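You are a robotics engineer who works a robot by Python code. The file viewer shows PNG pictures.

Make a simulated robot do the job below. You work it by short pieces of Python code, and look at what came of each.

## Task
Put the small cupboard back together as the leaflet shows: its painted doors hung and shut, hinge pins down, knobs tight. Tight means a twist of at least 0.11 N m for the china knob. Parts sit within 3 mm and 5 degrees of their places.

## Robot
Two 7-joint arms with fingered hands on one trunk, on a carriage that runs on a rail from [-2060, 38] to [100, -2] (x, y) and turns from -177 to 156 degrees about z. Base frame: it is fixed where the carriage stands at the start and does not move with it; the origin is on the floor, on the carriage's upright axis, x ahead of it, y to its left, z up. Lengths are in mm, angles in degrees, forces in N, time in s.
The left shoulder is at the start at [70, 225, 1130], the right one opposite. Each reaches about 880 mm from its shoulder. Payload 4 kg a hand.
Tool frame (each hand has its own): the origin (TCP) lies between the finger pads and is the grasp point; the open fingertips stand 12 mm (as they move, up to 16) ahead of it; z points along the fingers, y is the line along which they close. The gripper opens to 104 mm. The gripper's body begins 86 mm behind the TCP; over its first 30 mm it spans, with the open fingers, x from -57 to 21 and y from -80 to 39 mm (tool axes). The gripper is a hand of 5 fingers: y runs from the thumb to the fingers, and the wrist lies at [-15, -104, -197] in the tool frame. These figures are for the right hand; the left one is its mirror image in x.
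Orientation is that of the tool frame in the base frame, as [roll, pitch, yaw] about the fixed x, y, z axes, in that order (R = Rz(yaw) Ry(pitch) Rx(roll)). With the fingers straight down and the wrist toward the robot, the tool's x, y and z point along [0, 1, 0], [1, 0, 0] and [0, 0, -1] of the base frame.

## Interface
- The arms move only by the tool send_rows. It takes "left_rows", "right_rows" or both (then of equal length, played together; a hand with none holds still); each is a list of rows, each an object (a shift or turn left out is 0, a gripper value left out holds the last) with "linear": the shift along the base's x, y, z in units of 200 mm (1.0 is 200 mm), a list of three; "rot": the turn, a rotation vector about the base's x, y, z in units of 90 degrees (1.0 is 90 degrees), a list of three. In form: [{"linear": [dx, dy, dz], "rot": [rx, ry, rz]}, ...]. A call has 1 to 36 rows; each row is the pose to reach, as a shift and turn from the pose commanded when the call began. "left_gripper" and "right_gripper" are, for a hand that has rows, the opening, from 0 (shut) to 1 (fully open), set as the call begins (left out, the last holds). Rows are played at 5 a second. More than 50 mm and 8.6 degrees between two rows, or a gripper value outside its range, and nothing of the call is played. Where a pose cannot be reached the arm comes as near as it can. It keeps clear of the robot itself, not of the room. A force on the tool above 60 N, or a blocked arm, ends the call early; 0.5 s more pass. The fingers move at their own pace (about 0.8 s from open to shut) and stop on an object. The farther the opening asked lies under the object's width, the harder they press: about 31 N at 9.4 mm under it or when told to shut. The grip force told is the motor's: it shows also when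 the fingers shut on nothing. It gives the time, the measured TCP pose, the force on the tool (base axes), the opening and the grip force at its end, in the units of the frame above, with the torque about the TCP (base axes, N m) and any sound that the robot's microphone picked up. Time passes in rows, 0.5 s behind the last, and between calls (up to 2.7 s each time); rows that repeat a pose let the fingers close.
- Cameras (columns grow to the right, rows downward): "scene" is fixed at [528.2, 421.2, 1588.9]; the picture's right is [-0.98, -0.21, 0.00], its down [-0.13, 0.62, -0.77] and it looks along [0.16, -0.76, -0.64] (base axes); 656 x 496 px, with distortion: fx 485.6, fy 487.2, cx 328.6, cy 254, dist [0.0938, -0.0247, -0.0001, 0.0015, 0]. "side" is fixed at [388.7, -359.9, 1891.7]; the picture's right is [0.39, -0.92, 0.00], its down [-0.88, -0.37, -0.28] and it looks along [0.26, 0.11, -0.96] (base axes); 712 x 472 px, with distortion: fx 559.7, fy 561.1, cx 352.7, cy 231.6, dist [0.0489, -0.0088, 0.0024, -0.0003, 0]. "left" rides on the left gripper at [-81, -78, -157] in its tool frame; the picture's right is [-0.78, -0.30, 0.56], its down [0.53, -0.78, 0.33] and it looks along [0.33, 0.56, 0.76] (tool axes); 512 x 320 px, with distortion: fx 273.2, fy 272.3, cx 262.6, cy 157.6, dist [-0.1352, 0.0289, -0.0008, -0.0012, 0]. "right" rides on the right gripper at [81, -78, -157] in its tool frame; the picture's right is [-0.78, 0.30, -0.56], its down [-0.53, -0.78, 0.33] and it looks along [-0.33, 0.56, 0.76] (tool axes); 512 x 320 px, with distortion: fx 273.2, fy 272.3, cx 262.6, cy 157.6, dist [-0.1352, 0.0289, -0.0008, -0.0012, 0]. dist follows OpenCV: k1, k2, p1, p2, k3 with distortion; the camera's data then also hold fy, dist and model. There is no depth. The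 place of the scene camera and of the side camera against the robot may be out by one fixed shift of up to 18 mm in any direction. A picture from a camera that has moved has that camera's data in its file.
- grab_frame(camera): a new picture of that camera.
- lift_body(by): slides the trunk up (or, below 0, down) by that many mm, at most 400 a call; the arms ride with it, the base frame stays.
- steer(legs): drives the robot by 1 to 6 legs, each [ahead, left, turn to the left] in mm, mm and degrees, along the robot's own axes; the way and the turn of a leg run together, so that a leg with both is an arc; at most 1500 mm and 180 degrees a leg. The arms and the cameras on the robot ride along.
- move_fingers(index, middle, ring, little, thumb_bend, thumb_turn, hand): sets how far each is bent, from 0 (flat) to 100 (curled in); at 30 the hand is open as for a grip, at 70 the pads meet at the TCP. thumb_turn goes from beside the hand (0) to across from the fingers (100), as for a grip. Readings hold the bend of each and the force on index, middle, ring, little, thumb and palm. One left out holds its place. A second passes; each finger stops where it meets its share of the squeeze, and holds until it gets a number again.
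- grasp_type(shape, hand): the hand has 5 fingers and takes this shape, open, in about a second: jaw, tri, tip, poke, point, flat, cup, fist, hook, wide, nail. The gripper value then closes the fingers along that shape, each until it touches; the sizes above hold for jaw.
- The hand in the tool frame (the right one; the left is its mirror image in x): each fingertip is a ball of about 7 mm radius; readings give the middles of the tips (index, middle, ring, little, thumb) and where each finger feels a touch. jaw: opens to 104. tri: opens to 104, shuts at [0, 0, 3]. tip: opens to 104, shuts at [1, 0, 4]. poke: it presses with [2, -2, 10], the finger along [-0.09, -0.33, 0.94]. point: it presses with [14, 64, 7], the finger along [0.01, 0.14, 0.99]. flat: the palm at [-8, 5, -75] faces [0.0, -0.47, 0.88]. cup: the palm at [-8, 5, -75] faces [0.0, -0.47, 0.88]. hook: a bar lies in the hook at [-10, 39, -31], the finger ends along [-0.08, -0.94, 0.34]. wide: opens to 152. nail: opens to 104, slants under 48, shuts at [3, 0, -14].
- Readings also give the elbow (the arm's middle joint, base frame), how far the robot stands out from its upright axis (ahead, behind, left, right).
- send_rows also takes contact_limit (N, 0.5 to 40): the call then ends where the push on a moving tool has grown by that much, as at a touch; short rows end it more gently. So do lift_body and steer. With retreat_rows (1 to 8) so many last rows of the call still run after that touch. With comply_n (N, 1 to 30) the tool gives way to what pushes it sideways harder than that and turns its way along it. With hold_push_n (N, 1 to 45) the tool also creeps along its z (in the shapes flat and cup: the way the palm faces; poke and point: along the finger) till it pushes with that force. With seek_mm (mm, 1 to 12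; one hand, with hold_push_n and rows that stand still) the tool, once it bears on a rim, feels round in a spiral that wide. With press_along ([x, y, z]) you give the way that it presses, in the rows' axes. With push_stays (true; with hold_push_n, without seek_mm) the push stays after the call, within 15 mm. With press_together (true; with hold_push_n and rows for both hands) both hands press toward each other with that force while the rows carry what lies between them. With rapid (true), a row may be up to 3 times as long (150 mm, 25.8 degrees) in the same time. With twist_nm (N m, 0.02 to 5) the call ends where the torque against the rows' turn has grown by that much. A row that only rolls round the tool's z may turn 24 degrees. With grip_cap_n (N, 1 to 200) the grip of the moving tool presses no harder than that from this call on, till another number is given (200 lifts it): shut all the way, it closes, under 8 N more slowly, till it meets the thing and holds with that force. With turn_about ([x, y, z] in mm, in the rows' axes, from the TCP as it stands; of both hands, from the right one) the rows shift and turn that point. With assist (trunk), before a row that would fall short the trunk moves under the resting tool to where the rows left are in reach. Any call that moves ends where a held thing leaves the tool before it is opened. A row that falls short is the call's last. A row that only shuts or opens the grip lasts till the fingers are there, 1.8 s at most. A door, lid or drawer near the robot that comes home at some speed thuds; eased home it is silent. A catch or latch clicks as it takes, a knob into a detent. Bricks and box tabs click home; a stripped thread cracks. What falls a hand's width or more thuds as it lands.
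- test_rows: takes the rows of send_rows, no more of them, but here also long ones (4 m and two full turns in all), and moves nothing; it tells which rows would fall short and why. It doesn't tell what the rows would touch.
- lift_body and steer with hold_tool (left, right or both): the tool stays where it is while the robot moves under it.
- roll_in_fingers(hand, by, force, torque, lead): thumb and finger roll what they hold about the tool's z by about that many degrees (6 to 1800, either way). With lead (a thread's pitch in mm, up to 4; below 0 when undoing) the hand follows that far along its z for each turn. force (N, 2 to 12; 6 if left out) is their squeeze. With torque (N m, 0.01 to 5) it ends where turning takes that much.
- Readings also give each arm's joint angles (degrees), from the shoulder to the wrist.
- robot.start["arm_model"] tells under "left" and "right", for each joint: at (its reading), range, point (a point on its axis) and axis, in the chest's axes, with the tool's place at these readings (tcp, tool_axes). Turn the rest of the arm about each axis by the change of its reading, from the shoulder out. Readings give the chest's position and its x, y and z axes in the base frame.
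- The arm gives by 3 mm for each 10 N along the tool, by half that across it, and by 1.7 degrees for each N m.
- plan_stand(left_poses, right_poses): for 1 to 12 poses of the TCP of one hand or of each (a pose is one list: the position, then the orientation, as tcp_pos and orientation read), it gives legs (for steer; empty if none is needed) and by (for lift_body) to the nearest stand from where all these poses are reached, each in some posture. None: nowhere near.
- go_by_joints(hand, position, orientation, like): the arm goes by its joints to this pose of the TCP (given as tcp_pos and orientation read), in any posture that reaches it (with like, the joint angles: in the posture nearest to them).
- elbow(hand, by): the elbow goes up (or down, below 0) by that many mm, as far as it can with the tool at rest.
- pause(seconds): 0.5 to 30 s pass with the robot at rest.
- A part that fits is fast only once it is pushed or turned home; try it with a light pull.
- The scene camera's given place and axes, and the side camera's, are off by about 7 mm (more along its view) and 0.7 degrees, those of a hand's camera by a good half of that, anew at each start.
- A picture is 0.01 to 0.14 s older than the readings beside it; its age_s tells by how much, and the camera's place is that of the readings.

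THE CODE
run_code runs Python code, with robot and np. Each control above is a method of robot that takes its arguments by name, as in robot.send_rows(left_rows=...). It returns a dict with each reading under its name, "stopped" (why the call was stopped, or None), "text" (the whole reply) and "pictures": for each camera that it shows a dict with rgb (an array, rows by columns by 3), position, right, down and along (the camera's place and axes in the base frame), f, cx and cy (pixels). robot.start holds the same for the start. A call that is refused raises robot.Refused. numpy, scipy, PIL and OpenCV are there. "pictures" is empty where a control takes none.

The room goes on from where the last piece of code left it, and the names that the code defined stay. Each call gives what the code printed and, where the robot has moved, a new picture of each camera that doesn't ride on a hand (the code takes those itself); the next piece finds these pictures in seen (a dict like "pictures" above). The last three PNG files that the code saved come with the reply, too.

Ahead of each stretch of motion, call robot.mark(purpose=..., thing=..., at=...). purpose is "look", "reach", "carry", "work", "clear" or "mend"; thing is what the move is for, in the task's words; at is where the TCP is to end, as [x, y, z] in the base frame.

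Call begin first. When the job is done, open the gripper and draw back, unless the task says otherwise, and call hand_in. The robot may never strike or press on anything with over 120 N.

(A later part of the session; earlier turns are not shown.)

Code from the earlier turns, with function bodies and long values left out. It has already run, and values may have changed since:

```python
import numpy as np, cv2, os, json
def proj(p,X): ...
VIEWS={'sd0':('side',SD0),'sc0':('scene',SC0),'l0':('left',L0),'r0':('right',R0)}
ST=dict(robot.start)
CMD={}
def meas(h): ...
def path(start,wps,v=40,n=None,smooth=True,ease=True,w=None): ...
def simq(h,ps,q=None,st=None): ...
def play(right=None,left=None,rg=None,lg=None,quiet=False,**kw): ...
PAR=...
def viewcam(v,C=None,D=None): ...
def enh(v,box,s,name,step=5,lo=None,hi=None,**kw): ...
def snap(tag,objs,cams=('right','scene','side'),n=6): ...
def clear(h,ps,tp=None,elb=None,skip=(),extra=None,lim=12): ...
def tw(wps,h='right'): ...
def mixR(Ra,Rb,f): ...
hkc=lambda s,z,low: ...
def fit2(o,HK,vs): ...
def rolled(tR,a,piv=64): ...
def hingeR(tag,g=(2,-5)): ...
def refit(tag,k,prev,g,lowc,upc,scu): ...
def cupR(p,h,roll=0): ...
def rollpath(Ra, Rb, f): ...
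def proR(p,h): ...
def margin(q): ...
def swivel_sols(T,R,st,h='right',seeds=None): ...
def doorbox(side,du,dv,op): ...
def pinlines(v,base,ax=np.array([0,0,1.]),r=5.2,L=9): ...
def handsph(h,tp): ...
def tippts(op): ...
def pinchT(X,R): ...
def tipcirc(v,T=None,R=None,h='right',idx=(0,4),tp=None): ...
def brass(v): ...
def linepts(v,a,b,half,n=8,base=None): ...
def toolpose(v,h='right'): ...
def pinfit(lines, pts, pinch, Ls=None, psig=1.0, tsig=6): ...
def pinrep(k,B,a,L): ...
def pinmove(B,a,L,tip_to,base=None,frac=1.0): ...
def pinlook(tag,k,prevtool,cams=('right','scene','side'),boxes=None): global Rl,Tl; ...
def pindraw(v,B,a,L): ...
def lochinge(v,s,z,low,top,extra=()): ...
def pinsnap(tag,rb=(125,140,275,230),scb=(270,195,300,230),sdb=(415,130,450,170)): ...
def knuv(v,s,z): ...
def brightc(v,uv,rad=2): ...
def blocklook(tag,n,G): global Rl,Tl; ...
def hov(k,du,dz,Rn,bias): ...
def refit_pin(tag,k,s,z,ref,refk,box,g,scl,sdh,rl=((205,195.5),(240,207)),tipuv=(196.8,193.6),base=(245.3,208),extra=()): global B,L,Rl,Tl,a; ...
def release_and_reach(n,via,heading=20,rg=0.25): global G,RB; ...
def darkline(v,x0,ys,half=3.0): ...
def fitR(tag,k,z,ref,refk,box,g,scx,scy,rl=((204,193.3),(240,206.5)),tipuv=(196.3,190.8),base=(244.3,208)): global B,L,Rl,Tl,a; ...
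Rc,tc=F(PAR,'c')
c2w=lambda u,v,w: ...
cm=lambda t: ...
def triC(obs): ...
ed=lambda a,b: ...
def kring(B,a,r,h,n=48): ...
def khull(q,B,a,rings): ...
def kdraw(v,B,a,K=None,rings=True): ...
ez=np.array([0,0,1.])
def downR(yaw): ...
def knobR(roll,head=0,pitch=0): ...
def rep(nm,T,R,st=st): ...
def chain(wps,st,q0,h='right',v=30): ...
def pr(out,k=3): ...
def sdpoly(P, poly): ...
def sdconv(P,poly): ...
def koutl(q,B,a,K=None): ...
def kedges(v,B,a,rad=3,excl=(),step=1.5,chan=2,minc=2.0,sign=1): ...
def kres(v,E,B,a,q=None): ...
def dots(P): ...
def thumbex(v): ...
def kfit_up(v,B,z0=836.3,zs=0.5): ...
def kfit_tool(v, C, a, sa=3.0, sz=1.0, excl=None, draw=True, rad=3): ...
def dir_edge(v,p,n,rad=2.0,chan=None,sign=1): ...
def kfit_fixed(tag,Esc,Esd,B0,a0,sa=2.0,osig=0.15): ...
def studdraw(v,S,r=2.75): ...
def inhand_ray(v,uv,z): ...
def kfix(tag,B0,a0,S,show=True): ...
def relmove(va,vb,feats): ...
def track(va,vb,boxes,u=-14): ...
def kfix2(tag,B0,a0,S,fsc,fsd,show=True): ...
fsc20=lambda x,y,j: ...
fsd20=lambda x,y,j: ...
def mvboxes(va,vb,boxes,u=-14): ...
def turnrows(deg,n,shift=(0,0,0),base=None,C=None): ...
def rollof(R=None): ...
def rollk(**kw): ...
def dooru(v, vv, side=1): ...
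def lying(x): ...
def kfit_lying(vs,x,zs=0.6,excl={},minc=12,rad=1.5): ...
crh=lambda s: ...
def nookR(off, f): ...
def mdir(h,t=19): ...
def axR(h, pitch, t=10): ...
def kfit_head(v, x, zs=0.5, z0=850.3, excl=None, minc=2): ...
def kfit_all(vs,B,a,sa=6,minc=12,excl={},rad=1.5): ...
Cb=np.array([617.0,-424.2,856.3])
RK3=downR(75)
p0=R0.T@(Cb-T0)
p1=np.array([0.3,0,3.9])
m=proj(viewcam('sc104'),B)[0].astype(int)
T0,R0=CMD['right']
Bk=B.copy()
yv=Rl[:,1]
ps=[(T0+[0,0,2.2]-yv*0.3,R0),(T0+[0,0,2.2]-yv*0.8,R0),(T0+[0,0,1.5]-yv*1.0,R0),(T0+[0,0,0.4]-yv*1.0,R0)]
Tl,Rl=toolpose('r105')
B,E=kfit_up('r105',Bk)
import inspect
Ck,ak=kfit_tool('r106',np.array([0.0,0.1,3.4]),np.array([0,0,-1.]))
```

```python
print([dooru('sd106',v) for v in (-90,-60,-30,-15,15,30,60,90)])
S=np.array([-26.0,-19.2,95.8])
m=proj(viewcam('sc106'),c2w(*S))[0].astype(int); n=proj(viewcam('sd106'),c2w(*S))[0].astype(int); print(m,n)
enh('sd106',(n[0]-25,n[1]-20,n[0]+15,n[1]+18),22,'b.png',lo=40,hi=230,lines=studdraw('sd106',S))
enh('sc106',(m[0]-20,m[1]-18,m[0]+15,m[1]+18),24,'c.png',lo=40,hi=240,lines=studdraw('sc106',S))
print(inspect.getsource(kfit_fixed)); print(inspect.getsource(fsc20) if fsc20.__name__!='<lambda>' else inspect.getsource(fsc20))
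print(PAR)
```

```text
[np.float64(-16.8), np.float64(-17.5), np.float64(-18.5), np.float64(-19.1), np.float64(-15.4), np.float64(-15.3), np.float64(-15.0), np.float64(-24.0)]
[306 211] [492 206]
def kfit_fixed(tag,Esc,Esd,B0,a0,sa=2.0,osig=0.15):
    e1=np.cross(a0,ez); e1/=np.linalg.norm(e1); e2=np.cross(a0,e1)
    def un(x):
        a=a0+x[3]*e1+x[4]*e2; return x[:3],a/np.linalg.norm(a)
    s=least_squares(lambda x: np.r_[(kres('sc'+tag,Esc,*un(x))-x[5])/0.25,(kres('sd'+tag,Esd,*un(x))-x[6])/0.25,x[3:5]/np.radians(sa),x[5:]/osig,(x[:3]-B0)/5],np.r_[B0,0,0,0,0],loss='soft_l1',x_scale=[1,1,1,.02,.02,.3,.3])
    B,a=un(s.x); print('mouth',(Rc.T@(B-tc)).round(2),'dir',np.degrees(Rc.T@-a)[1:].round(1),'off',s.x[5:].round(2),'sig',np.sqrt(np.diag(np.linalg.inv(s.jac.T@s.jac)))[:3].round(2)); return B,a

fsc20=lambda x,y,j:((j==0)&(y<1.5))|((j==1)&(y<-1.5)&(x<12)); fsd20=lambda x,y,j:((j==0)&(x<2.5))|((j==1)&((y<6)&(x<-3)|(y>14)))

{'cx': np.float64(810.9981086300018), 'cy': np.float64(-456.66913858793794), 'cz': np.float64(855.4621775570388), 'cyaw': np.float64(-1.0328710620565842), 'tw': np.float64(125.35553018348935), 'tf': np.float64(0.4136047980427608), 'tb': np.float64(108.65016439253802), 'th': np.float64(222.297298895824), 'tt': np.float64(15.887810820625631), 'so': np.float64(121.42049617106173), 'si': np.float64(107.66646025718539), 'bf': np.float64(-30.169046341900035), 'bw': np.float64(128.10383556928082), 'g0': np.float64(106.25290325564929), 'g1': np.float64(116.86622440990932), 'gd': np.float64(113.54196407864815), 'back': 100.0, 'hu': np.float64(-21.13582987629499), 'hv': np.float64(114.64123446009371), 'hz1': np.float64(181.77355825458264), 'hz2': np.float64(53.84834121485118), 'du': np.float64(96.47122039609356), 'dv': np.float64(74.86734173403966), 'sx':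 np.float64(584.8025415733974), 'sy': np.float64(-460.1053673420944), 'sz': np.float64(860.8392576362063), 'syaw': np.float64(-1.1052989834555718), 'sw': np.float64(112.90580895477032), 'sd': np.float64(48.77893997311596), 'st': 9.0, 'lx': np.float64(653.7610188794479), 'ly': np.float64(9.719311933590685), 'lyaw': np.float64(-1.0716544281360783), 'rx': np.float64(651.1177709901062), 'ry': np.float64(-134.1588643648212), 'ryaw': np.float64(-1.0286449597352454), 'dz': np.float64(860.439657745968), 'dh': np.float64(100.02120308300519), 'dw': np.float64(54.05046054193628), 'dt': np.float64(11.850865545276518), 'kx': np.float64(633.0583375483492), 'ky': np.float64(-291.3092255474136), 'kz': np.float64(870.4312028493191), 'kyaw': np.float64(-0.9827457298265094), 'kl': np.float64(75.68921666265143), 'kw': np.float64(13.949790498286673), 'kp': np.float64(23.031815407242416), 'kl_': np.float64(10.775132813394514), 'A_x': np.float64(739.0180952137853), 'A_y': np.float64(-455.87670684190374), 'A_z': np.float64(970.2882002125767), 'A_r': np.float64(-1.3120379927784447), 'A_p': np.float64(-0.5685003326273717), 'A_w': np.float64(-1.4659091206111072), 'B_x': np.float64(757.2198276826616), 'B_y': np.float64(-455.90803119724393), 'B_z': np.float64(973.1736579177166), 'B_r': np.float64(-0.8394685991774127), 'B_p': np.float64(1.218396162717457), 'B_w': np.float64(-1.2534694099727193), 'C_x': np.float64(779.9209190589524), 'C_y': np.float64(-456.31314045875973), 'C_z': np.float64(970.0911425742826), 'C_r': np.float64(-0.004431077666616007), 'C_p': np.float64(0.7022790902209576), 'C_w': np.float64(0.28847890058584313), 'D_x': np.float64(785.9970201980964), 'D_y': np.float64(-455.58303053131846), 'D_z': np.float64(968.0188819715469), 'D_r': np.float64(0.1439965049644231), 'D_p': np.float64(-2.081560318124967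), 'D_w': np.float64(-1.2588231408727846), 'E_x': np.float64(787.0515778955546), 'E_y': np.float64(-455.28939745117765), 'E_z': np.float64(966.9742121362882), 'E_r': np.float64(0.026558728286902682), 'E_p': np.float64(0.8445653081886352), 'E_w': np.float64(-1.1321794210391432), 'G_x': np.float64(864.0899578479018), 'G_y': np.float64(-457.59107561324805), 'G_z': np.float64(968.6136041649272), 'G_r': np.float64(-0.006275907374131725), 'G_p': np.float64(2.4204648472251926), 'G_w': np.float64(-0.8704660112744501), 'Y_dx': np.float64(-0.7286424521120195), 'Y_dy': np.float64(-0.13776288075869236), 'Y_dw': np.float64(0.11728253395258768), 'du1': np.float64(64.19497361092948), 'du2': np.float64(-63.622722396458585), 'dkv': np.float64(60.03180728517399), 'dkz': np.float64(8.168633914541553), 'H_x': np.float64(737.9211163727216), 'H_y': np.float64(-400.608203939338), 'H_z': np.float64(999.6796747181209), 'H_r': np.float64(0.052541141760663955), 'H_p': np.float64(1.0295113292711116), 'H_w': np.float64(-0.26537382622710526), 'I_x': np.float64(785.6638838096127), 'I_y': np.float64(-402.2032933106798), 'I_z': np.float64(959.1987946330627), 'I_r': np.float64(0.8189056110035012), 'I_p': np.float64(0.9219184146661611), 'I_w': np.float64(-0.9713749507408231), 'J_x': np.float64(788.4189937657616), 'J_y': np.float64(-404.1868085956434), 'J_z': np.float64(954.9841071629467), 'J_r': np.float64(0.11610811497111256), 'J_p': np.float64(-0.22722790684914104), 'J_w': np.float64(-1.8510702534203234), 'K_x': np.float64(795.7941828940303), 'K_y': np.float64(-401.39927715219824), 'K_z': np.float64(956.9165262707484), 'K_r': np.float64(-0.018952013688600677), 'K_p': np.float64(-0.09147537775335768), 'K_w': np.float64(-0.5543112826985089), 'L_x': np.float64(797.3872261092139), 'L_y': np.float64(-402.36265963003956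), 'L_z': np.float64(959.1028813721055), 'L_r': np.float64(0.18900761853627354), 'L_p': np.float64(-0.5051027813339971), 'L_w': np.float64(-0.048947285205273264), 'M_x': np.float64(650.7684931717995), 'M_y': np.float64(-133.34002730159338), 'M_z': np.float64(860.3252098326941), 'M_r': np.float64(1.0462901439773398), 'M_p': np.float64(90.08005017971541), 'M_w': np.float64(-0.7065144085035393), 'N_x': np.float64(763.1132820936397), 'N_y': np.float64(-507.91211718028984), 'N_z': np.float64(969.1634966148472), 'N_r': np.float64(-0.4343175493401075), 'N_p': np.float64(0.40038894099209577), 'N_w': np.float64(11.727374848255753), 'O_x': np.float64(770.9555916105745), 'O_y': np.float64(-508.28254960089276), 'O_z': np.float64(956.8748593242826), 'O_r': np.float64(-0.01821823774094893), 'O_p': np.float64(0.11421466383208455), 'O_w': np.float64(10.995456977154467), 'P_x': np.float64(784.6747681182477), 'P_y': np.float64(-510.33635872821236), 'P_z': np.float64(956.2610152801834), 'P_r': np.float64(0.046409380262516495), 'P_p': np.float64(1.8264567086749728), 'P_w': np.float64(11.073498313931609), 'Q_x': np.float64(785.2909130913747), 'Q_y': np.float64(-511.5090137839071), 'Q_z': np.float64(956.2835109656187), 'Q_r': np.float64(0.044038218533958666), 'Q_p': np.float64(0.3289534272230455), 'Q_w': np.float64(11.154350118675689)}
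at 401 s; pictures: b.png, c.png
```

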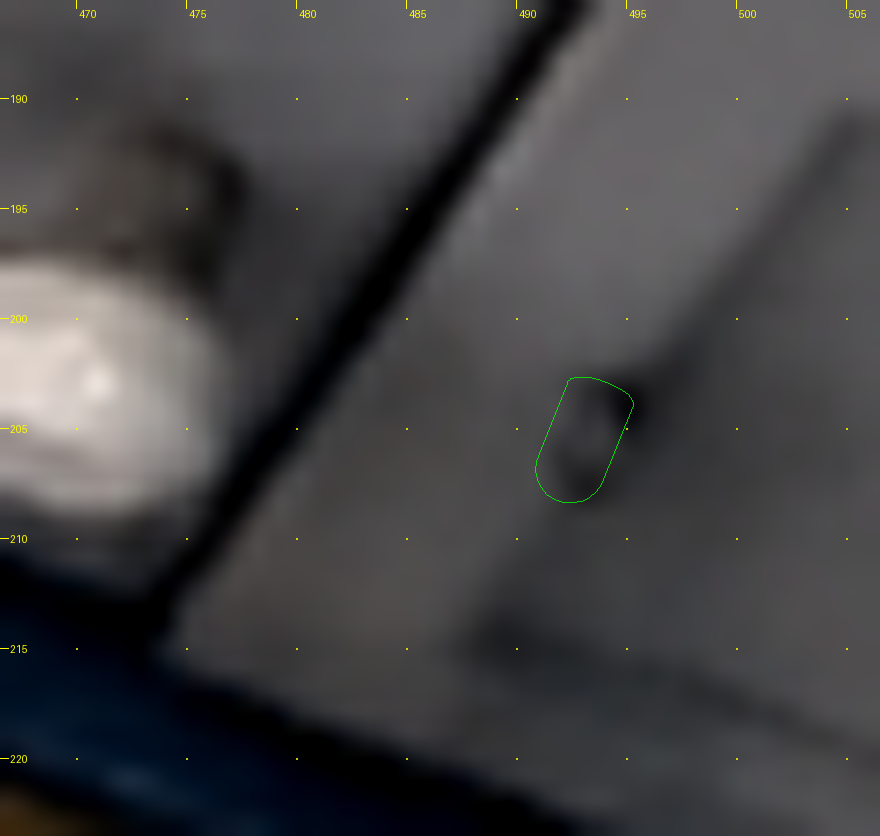

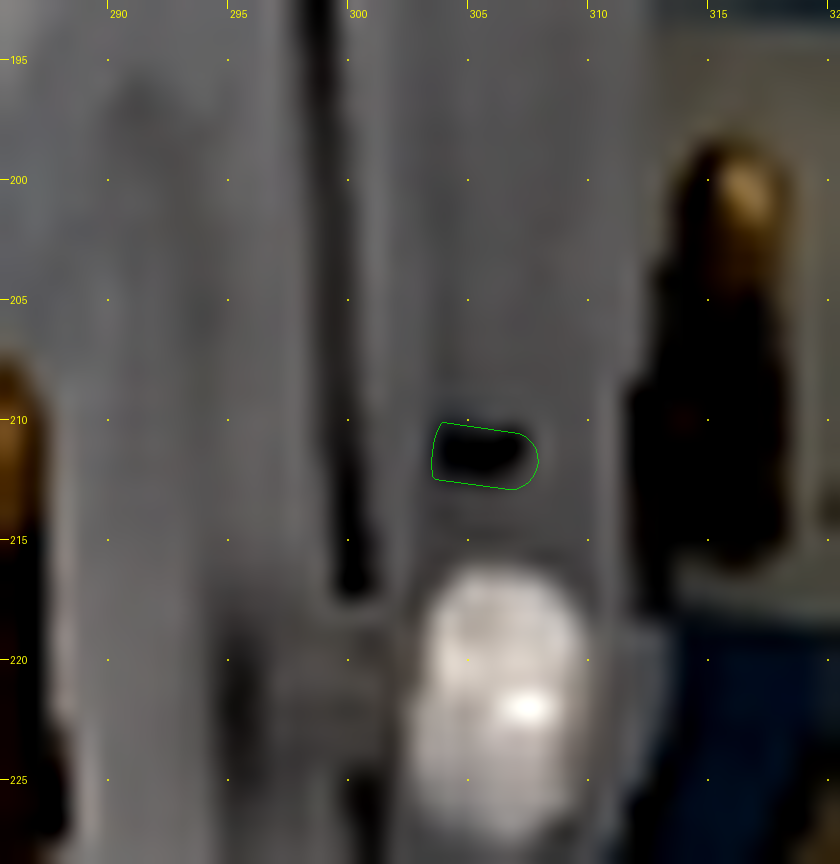

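```python
Mk=Ck-19.8*ak  # mouth in tool
Mk=np.array([-0.35,0.3,23.4])
SR=np.array([-25.7,-19.4,95.9])
def kpose(u,v,w,roll,head=0,pitch=0):
    R=knobR(roll,head,pitch); return c2w(u,v,w)-R@Mk,R
held=np.array([Mk+np.array([np.cos(t),np.sin(t),0])*7.2 for t in np.arange(0,6.28,0.8)]+[Ck+np.array([np.cos(t),np.sin(t),0])*12.8 for t in np.arange(0,6.28,0.8)])
for roll in (20,30,40,50,90,130,140,150,160):
    print(roll,clear('right',[kpose(-15,SR[1],SR[2],roll)],skip=('studR','doorRs','doorL'),lim=14))
T0,R0=CMD['right']
for roll in (35,45):
  for mid in (120,100):
    wps=[(T0+[0,0,30],R0),(np.array([650,-455,950.]),mixR(R0,knobR(mid),0.6)),kpose(-75,SR[1],SR[2]+8,mid-25),kpose(-38,SR[1],SR[2],roll)]
    ps=path(CMD['right'],wps,v=35); o=simq('right',ps); print(roll,mid,len(ps)); pr(o,3)
    print(clear('right',ps,elb=[x[2][3] for x in o],extra=held))
```

```text
20 {'knobL': (-0.1, 'th', 0)}
30 {'knobL': (1.5, 'th', 0)}
40 {'knobL': (3.7, 'th', 0)}
50 {'knobL': (6.8, 'th', 0)}
90 {}
130 {'knobL': (6.3, 'idx', 0)}
140 {'knobL': (2.7, 'idx', 0)}
150 {'knobL': (0.0, 'idx', 0)}
160 {'knobL': (-1.8, 'idx', 0)}
35 120 28
   0 [115, 98, -121, 87, 123, -73, -78] 0.0 [286, -538, 1112]
   3 [112, 102, -109, 97, 112, -74, -82] 0.0 [261, -542, 1108]
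   6 [109, 107, -102, 105, 103, -69, -94] 0.0 [235, -543, 1105]
   9 [106, 111, -101, 111, 95, -59, -110] 0.0 [207, -543, 1102]
   12 [101, 112, -101, 114, 85, -51, -123] 0.0 [201, -543, 1109]
   15 [95, 111, -101, 114, 73, -41, -134] 0.0 [205, -544, 1121]
   18 [88, 109, -101, 113, 57, -29, -139] 0.0 [214, -545, 1134]
   21 [83, 104, -99, 115, 31, -42, -130] 0.0 [248, -544, 1138]
   24 [77, 97, -98, 115, 12, -55, -131] 0.0 [284, -539, 1137]
   27 [71, 93, -97, 113, 2, -63, -133] 0.0 [307, -534, 1132]
{}
35 100 27
   0 [115, 98, -121, 87, 123, -73, -78] 0.0 [286, -538, 1112]
   3 [111, 100, -109, 96, 111, -76, -81] 0.0 [271, -541, 1113]
   6 [108, 103, -101, 105, 100, -74, -91] 0.0 [255, -543, 1113]
   9 [104, 106, -98, 112, 89, -68, -104] 0.0 [234, -544, 1113]
   12 [98, 108, -97, 117, 77, -60, -115] 0.0 [220, -545, 1119]
   15 [92, 108, -97, 119, 62, -53, -124] 0.0 [221, -545, 1129]
   18 [85, 107, -97, 118, 44, -44, -129] 0.0 [225, -545, 1139]
   21 [79, 103, -97, 117, 23, -46, -129] 0.0 [250, -544, 1144]
   24 [72, 96, -96, 115, 7, -59, -131] 0.0 [294, -537, 1137]
   26 [69, 93, -94, 113, 2, -63, -133] 0.0 [308, -534, 1133]
{}
45 120 27
   0 [115, 98, -121, 87, 123, -73, -78] 0.0 [286, -538, 1112]
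   3 [112, 102, -109, 97, 112, -74, -82] 0.0 [261, -542, 1108]
   6 [109, 106, -102, 105, 103, -69, -94] 0.0 [236, -543, 1105]
   9 [106, 111, -101, 111, 96, -60, -109] 0.0 [208, -543, 1102]
   12 [102, 112, -101, 114, 86, -51, -122] 0.0 [200, -543, 1109]
   15 [96, 111, -101, 114, 74, -41, -133] 0.0 [204, -544, 1120]
   18 [88, 110, -101, 113, 59, -29, -140] 0.0 [212, -545, 1133]
   21 [84, 104, -99, 114, 33, -40, -131] 0.0 [246, -544, 1138]
   24 [77, 97, -98, 114, 14, -53, -130] 0.0 [284, -539, 1137]
   26 [74, 95, -97, 113, 9, -58, -131] 0.0 [297, -536, 1135]
{}
45 100 26
   0 [115, 98, -121, 87, 123, -73, -78] 0.0 [286, -538, 1112]
   3 [111, 100, -109, 96, 111, -76, -81] 0.0 [271, -541, 1113]
   6 [108, 103, -101, 105, 100, -74, -91] 0.0 [256, -543, 1113]
   9 [104, 106, -98, 111, 90, -68, -103] 0.0 [235, -544, 1114]
   12 [98, 108, -97, 117, 78, -61, -115] 0.0 [220, -545, 1119]
   15 [92, 108, -96, 119, 63, -54, -123] 0.0 [220, -545, 1129]
   18 [85, 108, -97, 119, 46, -45, -129] 0.0 [224, -545, 1139]
   21 [79, 104, -97, 117, 25, -44, -129] 0.0 [247, -544, 1144]
   24 [73, 96, -95, 114, 10, -56, -130] 0.0 [292, -537, 1137]
   25 [71, 95, -95, 113, 9, -57, -131] 0.0 [297, -536, 1136]
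{}
at 401 s; pictures: none, as the robot has not moved
```

```python
wps=[(T0+[0,0,30],R0),(np.array([650,-455,950.]),mixR(R0,knobR(120),0.6)),kpose(-75,SR[1],SR[2]+8,90),kpose(-38,SR[1],SR[2],45)]
ps=path(CMD['right'],wps,v=35); ps=[(T0+[0,0,4],R0)]+ps
print(tw(ps))
robot.mark(purpose='carry',thing='china knob',at=ps[-1][0].round().tolist())
r=play(right=ps,rg=0,grip_cap_n=10)
snap('107',[],cams=('right','scene','side'))
Ck,ak=kfit_tool('r107',Ck,ak)
T,R=meas('right'); B0=T+R@(Ck-19.8*ak); a0=R@ak
print('mouth by arm',(Rc.T@(B0-tc)).round(2))
enh('r107',(190,160,300,260),9,'a.png',lo=0,hi=200,lines=studdraw('r107',SR))
```

```text
every row is in reach
right t 406.9 stopped: None | tcp [ 750.2 -476.   949.5] err [ 0.9 -1.  -2.3] [-0.1  0.   0.1] | F [0.7, 0.0, 0.5] M [-0.01, 0.0, 0.04] | w 22.4 9.3 [8.7, 0.0, 0.1, 0.0, 8.6, 0.0] 
    q [106.0, 97.4, -125.9, 113.1, 9.0, -57.4, -136.0] elbow [287.3, -536.0, 1113.7] chest z 1130.5
   * right_touch : [[-0.2, 12.3, 3.4], None, None, None, [0.9, -12.5, 3.0]]
   * right joints allow a turn about the tool's z of : [80.0, -110.0]
band in tool [0.16 0.02 3.48] mouth in tool [-0.03  0.23 23.28] tilt of mouth dir (x,y) deg [-0.6  0.6] n 43 off 0.21 rms 0.43
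mouth by arm [-37.16 -20.51  93.85]
at 407 s; pictures: scene, side, a.png
```

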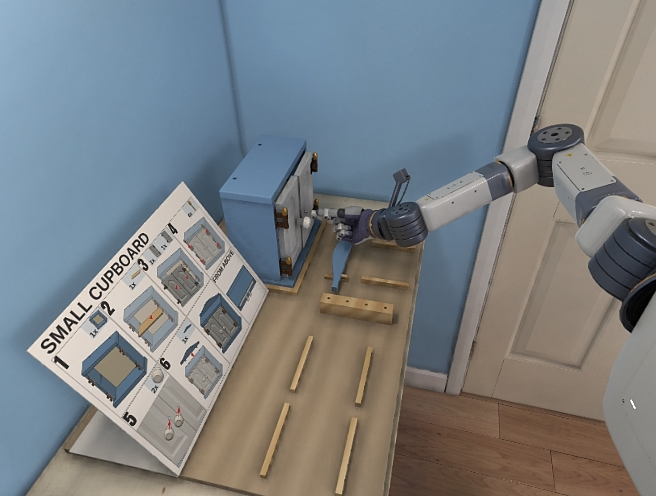

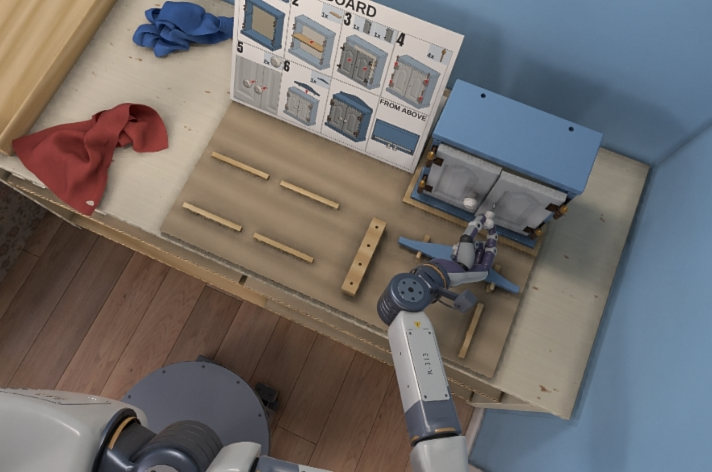

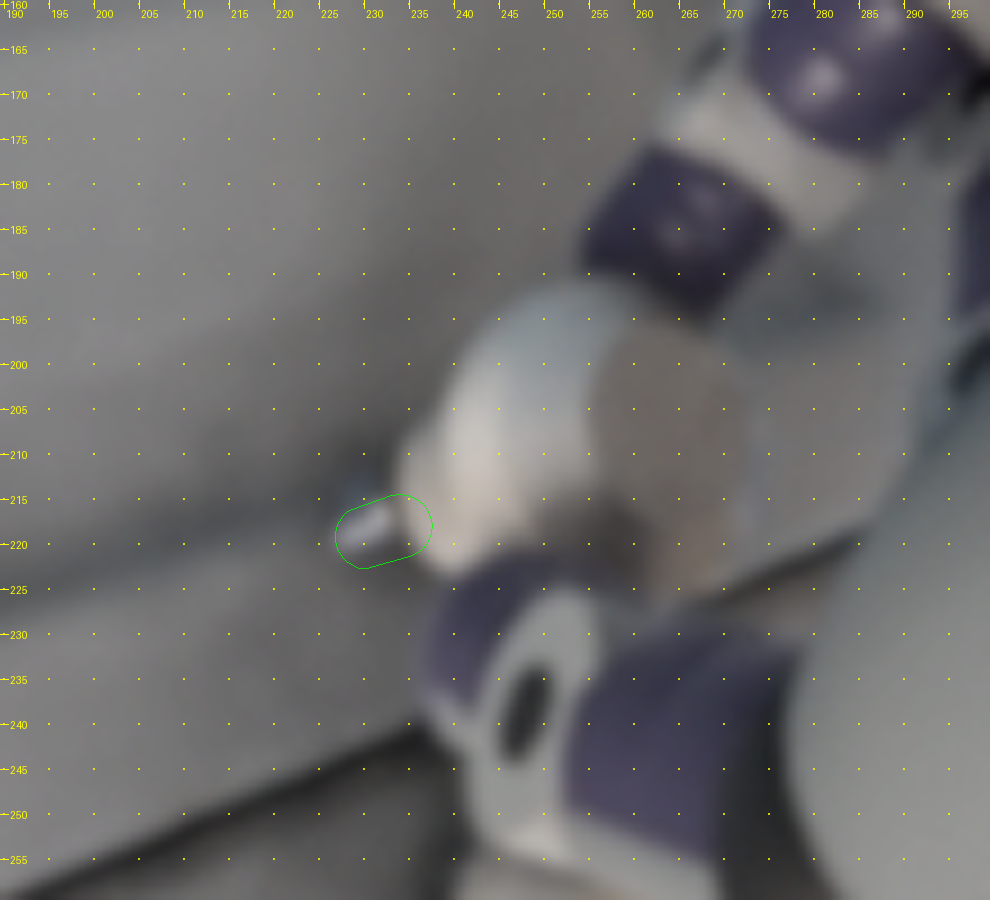

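```python
B,a=kfix('107',B0,a0,SR)
enh('r107',(215,200,250,235),26,'a.png',lo=40,hi=170,lines=studdraw('r107',SR)+koutl(viewcam('r107'),*( (lambda Tl,Rl:(Tl+Rl@(Ck-19.8*ak),Rl@ak))(*toolpose('r107')))))
Tl,Rl=toolpose('r107'); print(Rc.T@(Tl+Rl@(Ck-19.8*ak)-tc))
```

```text
mouth [-37.88 -18.94  96.14] dir [-2.4  1.5] off [-0.06 -0.03] sig [0.22 0.32 0.44]
mouth [-38.01 -19.05  96.17] dir [-3.3  1.2] off [-0.09 -0.03] sig [0.25 0.34 0.43]
[-37.08529911 -20.15817665  94.4327529 ]
at 407 s; pictures: b.png, c.png, a.png
```

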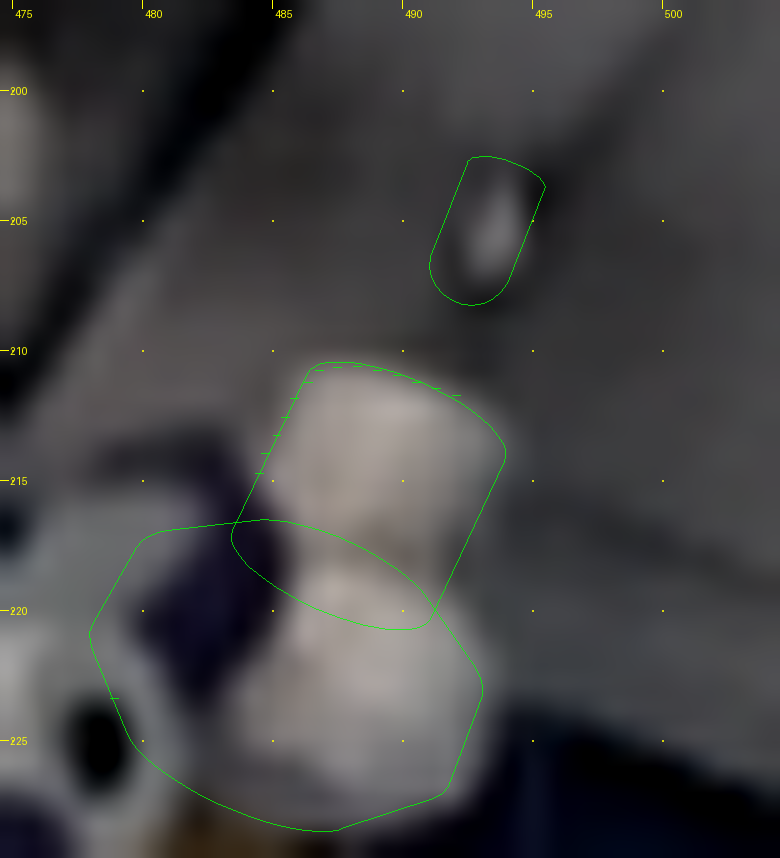

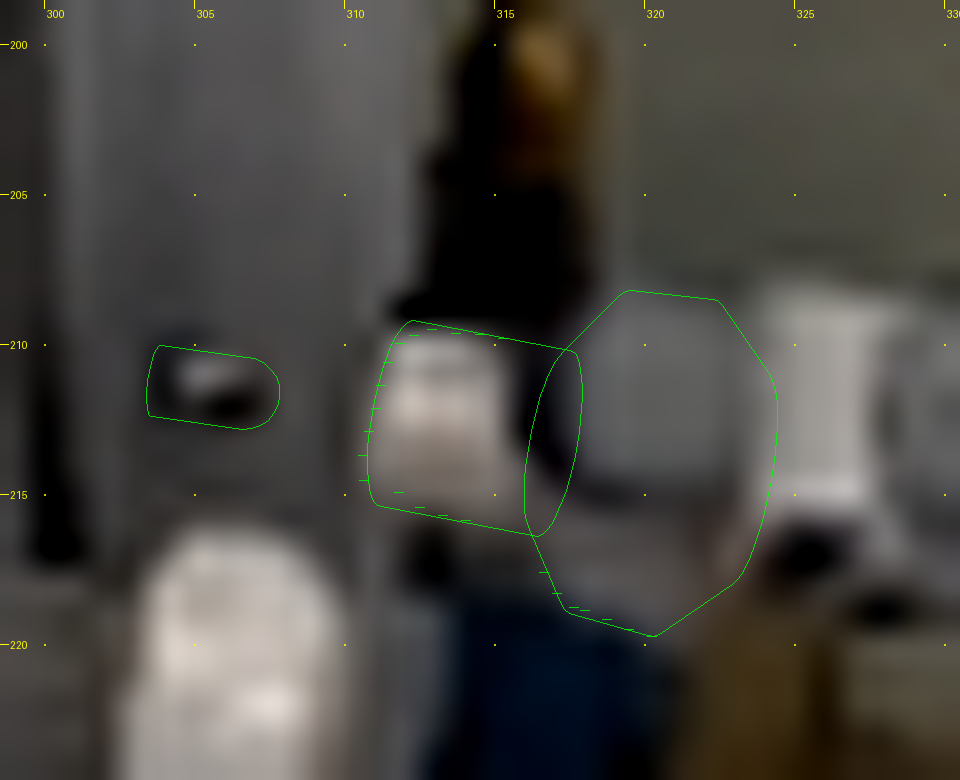

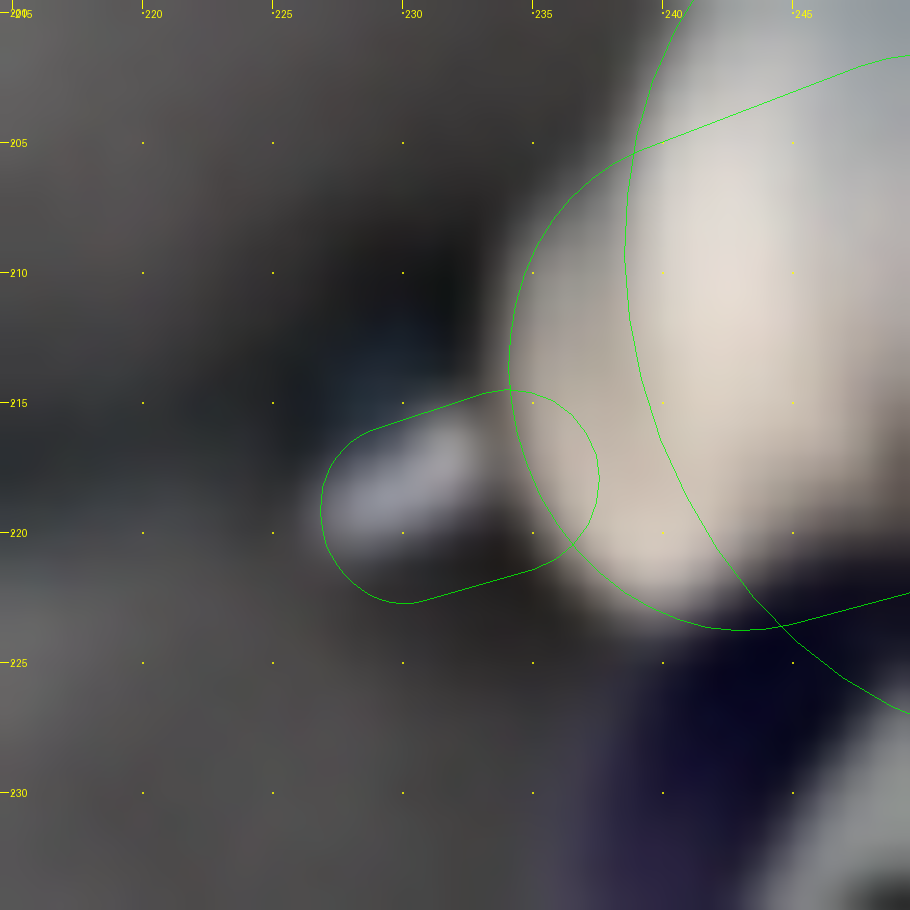

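```python
SR=np.array([-25.7,-19.8,95.8])
print(inhand_ray('r107',(229.5,216.3),40.6))
T0,R0=CMD['right']; d=Rc@np.array([8.3,-0.7,-0.4])
ps=[(T0+d*f,R0) for f in (0.4,0.8,1,1)]
robot.mark(purpose='carry',thing='china knob',at=ps[-1][0].round().tolist())
r=play(right=ps)
snap('108',[],cams=('right','scene','side'))
B,a=kfix('108',B+d,a0,SR)
enh('r108',(215,200,250,235),26,'a.png',lo=20,hi=150)
```

```text
[ 2.22987699  0.37675379 40.6       ]
right t 408.0 stopped: None | tcp [ 757.5 -478.3  949.5] err [-0.  -2.5 -1.9] [ 0.1 -0.   0.1] | F [0.4, -0.8, -0.4] M [0.02, -0.01, 0.04] | w 22.4 10.0 [8.6, 0.0, 0.0, 0.0, 8.7, 0.1] 
    q [105.8, 96.0, -125.8, 111.5, 9.7, -56.9, -135.5] elbow [295.6, -536.1, 1115.5] chest z 1130.5
   * right_touch : [[-0.2, 12.6, 4.0], None, None, None, [0.6, -12.1, 3.4]]
   * right joints allow a turn about the tool's z of : [80.0, -110.0]
mouth [-29.9  -18.9   95.52] dir [-1.2  0.6] off [-0.12 -0.1 ] sig [0.22 0.29 0.51]
mouth [-29.93 -19.16  94.8 ] dir [-0.8 -0.7] off [-0.03  0.  ] sig [0.21 0.34 0.46]
at 408 s; pictures: scene, side, b.png, c.png, a.png
```

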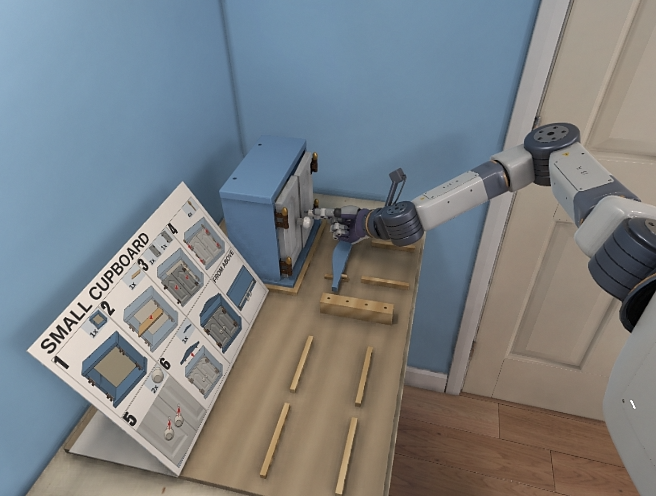

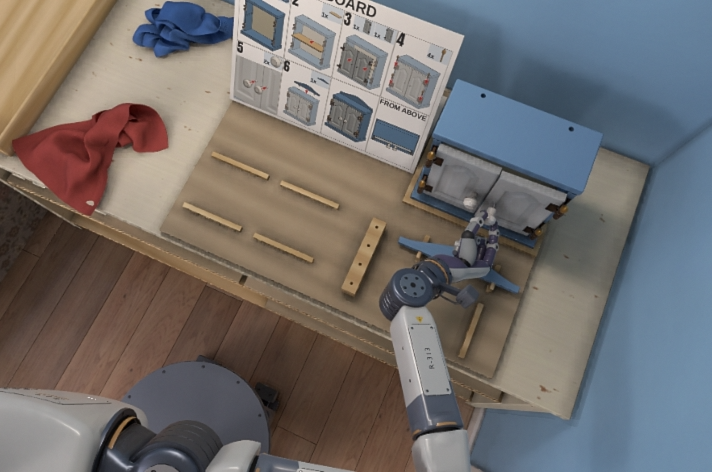

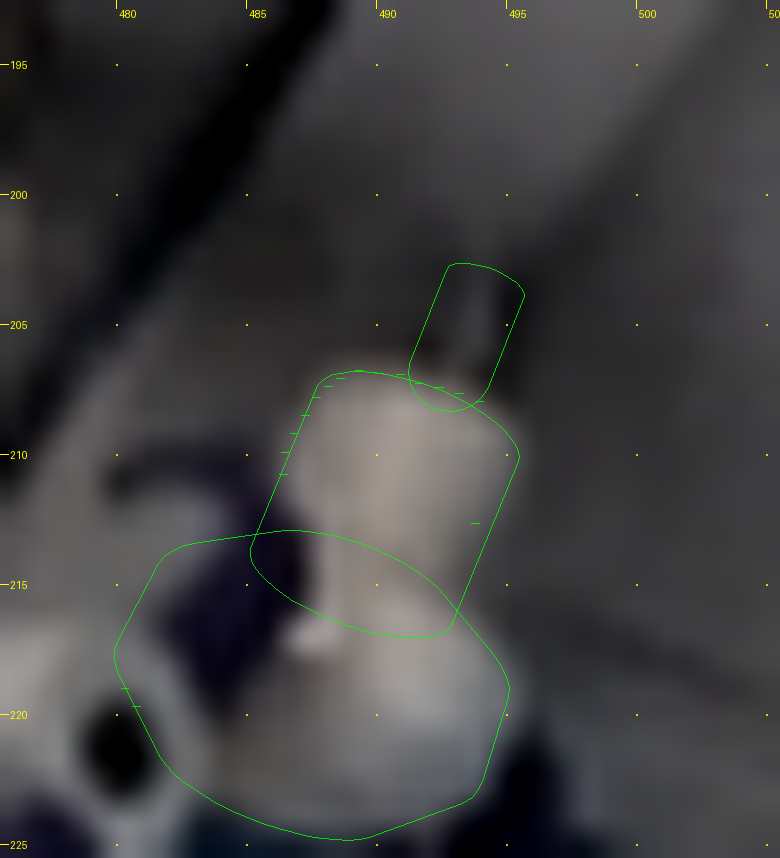

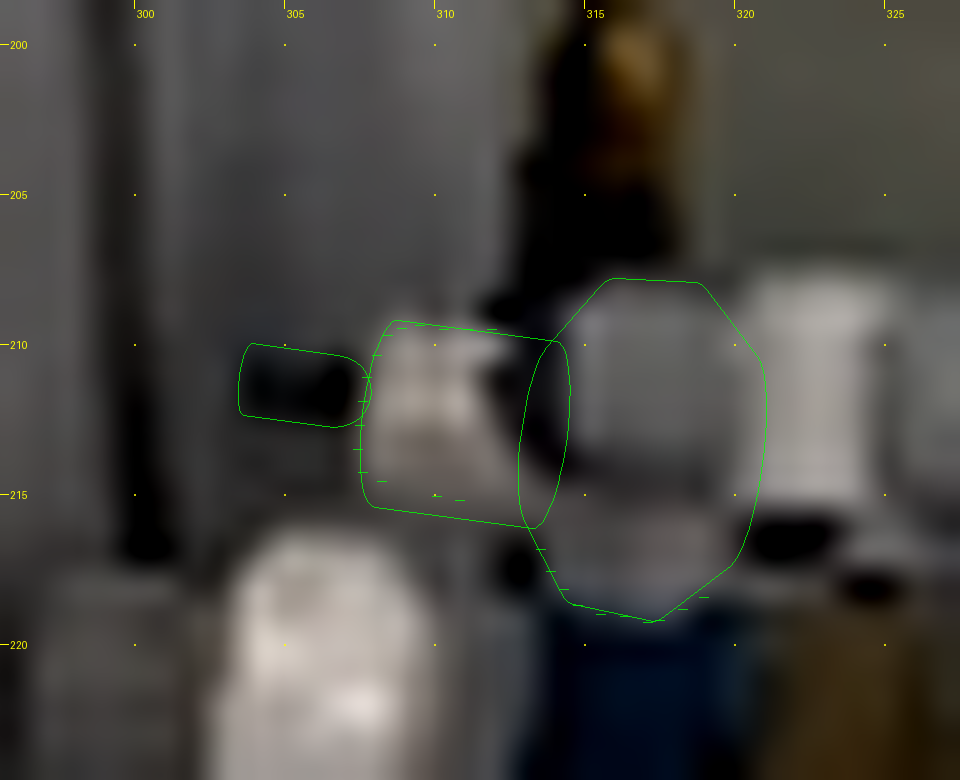

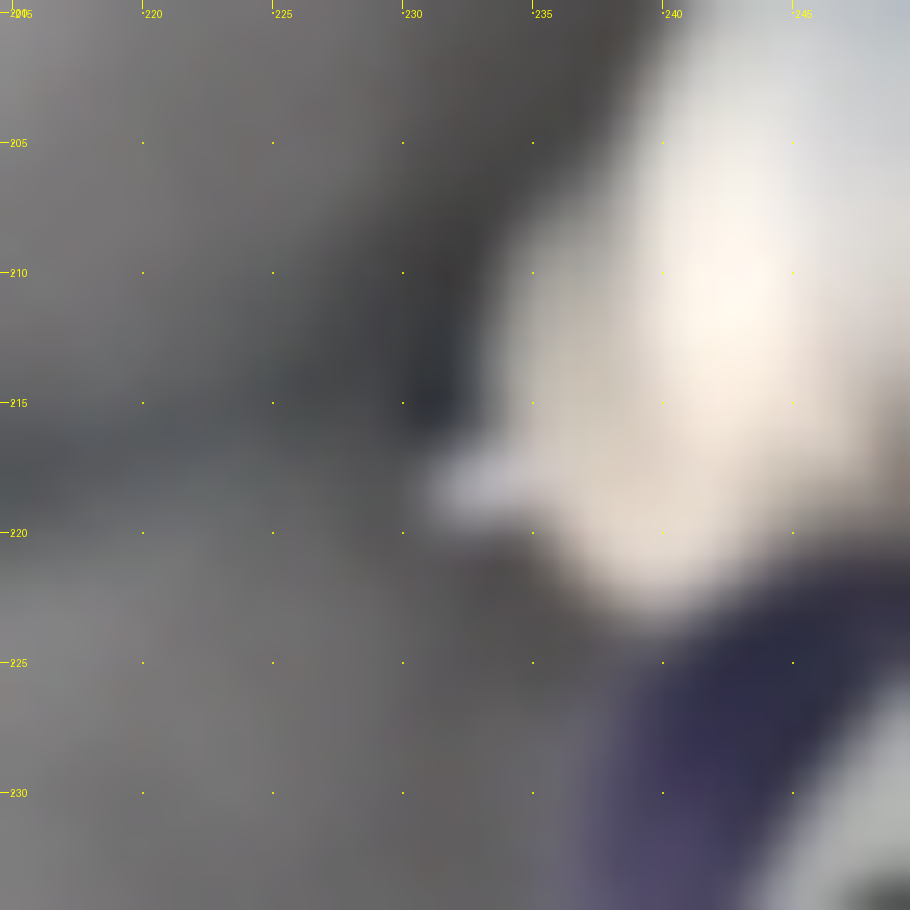

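```python
from PIL import Image
Image.fromarray(VIEWS['r108'][1]['rgb']).resize((1024,640),Image.BICUBIC).save('a.png')
```

```text
at 408 s; pictures: a.png
```

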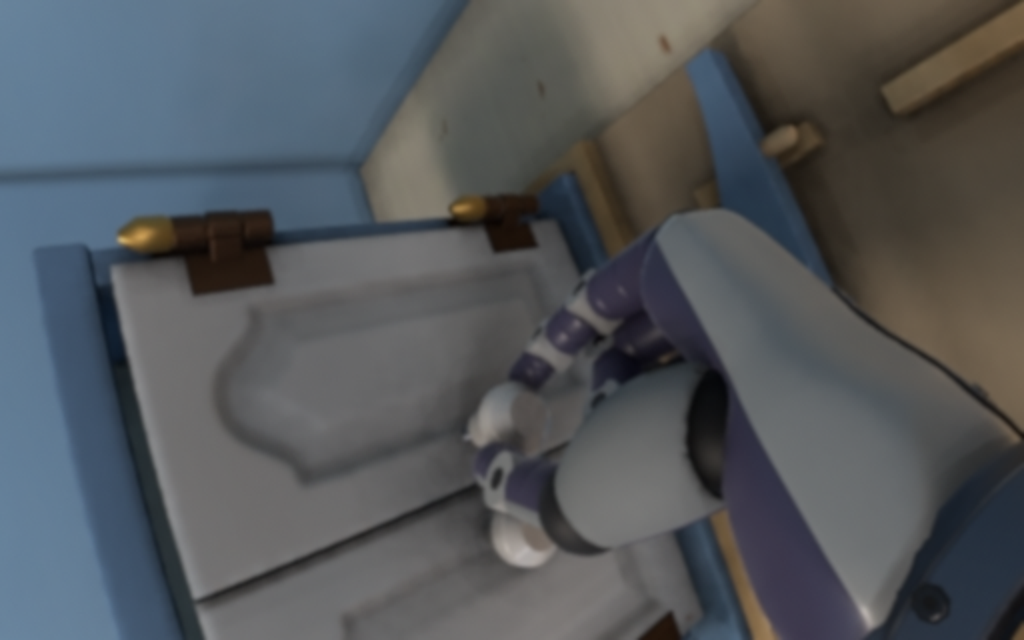

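```python
BX8=[(86,132,110,154),(122,128,144,150),(238,112,275,132),(138,226,166,250),(88,286,114,310),(114,146,140,170),(164,298,190,318)]
BX7=mvboxes('r108','r107',BX8,u=-16)
dm=track('r107','r108',BX7,u=-16); print(Rc.T@dm)
```

```text
res [-0.  -0.3 -0.3 -0.  -0.2 -0.  -0.3  0.1  0.1  0.   0.3  0.3  0.5 -0. ]
[ 7.98882617 -0.40321155 -0.31198928]
at 408 s; pictures: none, as the robot has not moved
```

```python
T0,R0=CMD['right']; Tpre=meas('right')[0]
ps=[(T0+Rc@np.array([2.0*i,-0.3*min(1,i/2),0.1*min(1,i/2)]),R0) for i in range(1,12)]
robot.mark(purpose='work',thing='china knob',at=(T0+Rc@np.array([16.5,0,0])).round().tolist())
r=play(right=ps,contact_limit=2.5)
print('moved',Rc.T@(meas('right')[0]-Tpre))
snap('109',[],cams=('right','scene','side'))
print([dooru('sd109',v) for v in (-90,-60,-30,-15,15,30,60)],cm('109'))
B,a=kfix('109',B+(meas('right')[0]-Tpre),a0,SR)
enh('r109',(205,180,285,250),12,'a.png',lo=20,hi=200)
```

```text
right t 410.3 stopped: stopped in row 9 (right hand): the force on the tool changed by as much as was asked; the commanded pose now lies on the row's line, as far along as the tool got | tcp [ 771.4 -476.8  951.6] err [-8.1 -0.3  0.1] [ 0.1 -0.1  0.1] | F [-1.0, -0.4, 3.3] M [0.03, -0.02, -0.01] | w 22.0 9.7 [8.9, 0.0, 0.0, 0.0, 9.9, 0.0] 
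    q [105.3, 93.7, -125.5, 109.2, 10.5, -56.3, -134.8] elbow [310.0, -531.4, 1118.3] chest z 1130.5
   * right_touch : [[0.2, 12.7, 4.0], None, None, None, [1.2, -11.8, 3.5]]
   * right joints allow a turn about the tool's z of : [150.0, -110.0]
   * stopped in row 9 (right hand) : the force on the tool changed by as much as was asked; the commanded pose now lies on the row's line, as far along as the tool got
moved [13.87070246  1.75031802  2.1       ]
[np.float64(-24.0), np.float64(-15.7), np.float64(-15.5), np.float64(-15.3), np.float64(-15.3), np.float64(-15.3), np.float64(-15.1)] [(array([ 0.17, -0.38], dtype=float32), 0.955), (array([ 0.19, -0.37], dtype=float32), 0.936), (array([-0.59,  0.02], dtype=float32), 0.942)]
mouth [-19.89 -13.48 105.45] dir [-0.2 -2.2] off [-0.09 -0.12] sig [0.55 0.91 1.95]
mouth [-20.29 -13.1  106.01] dir [-0.1 -0.9] off [-0.03  0.02] sig [0.57 1.09 1.93]
at 410 s; pictures: scene, side, b.png, c.png, a.png
```

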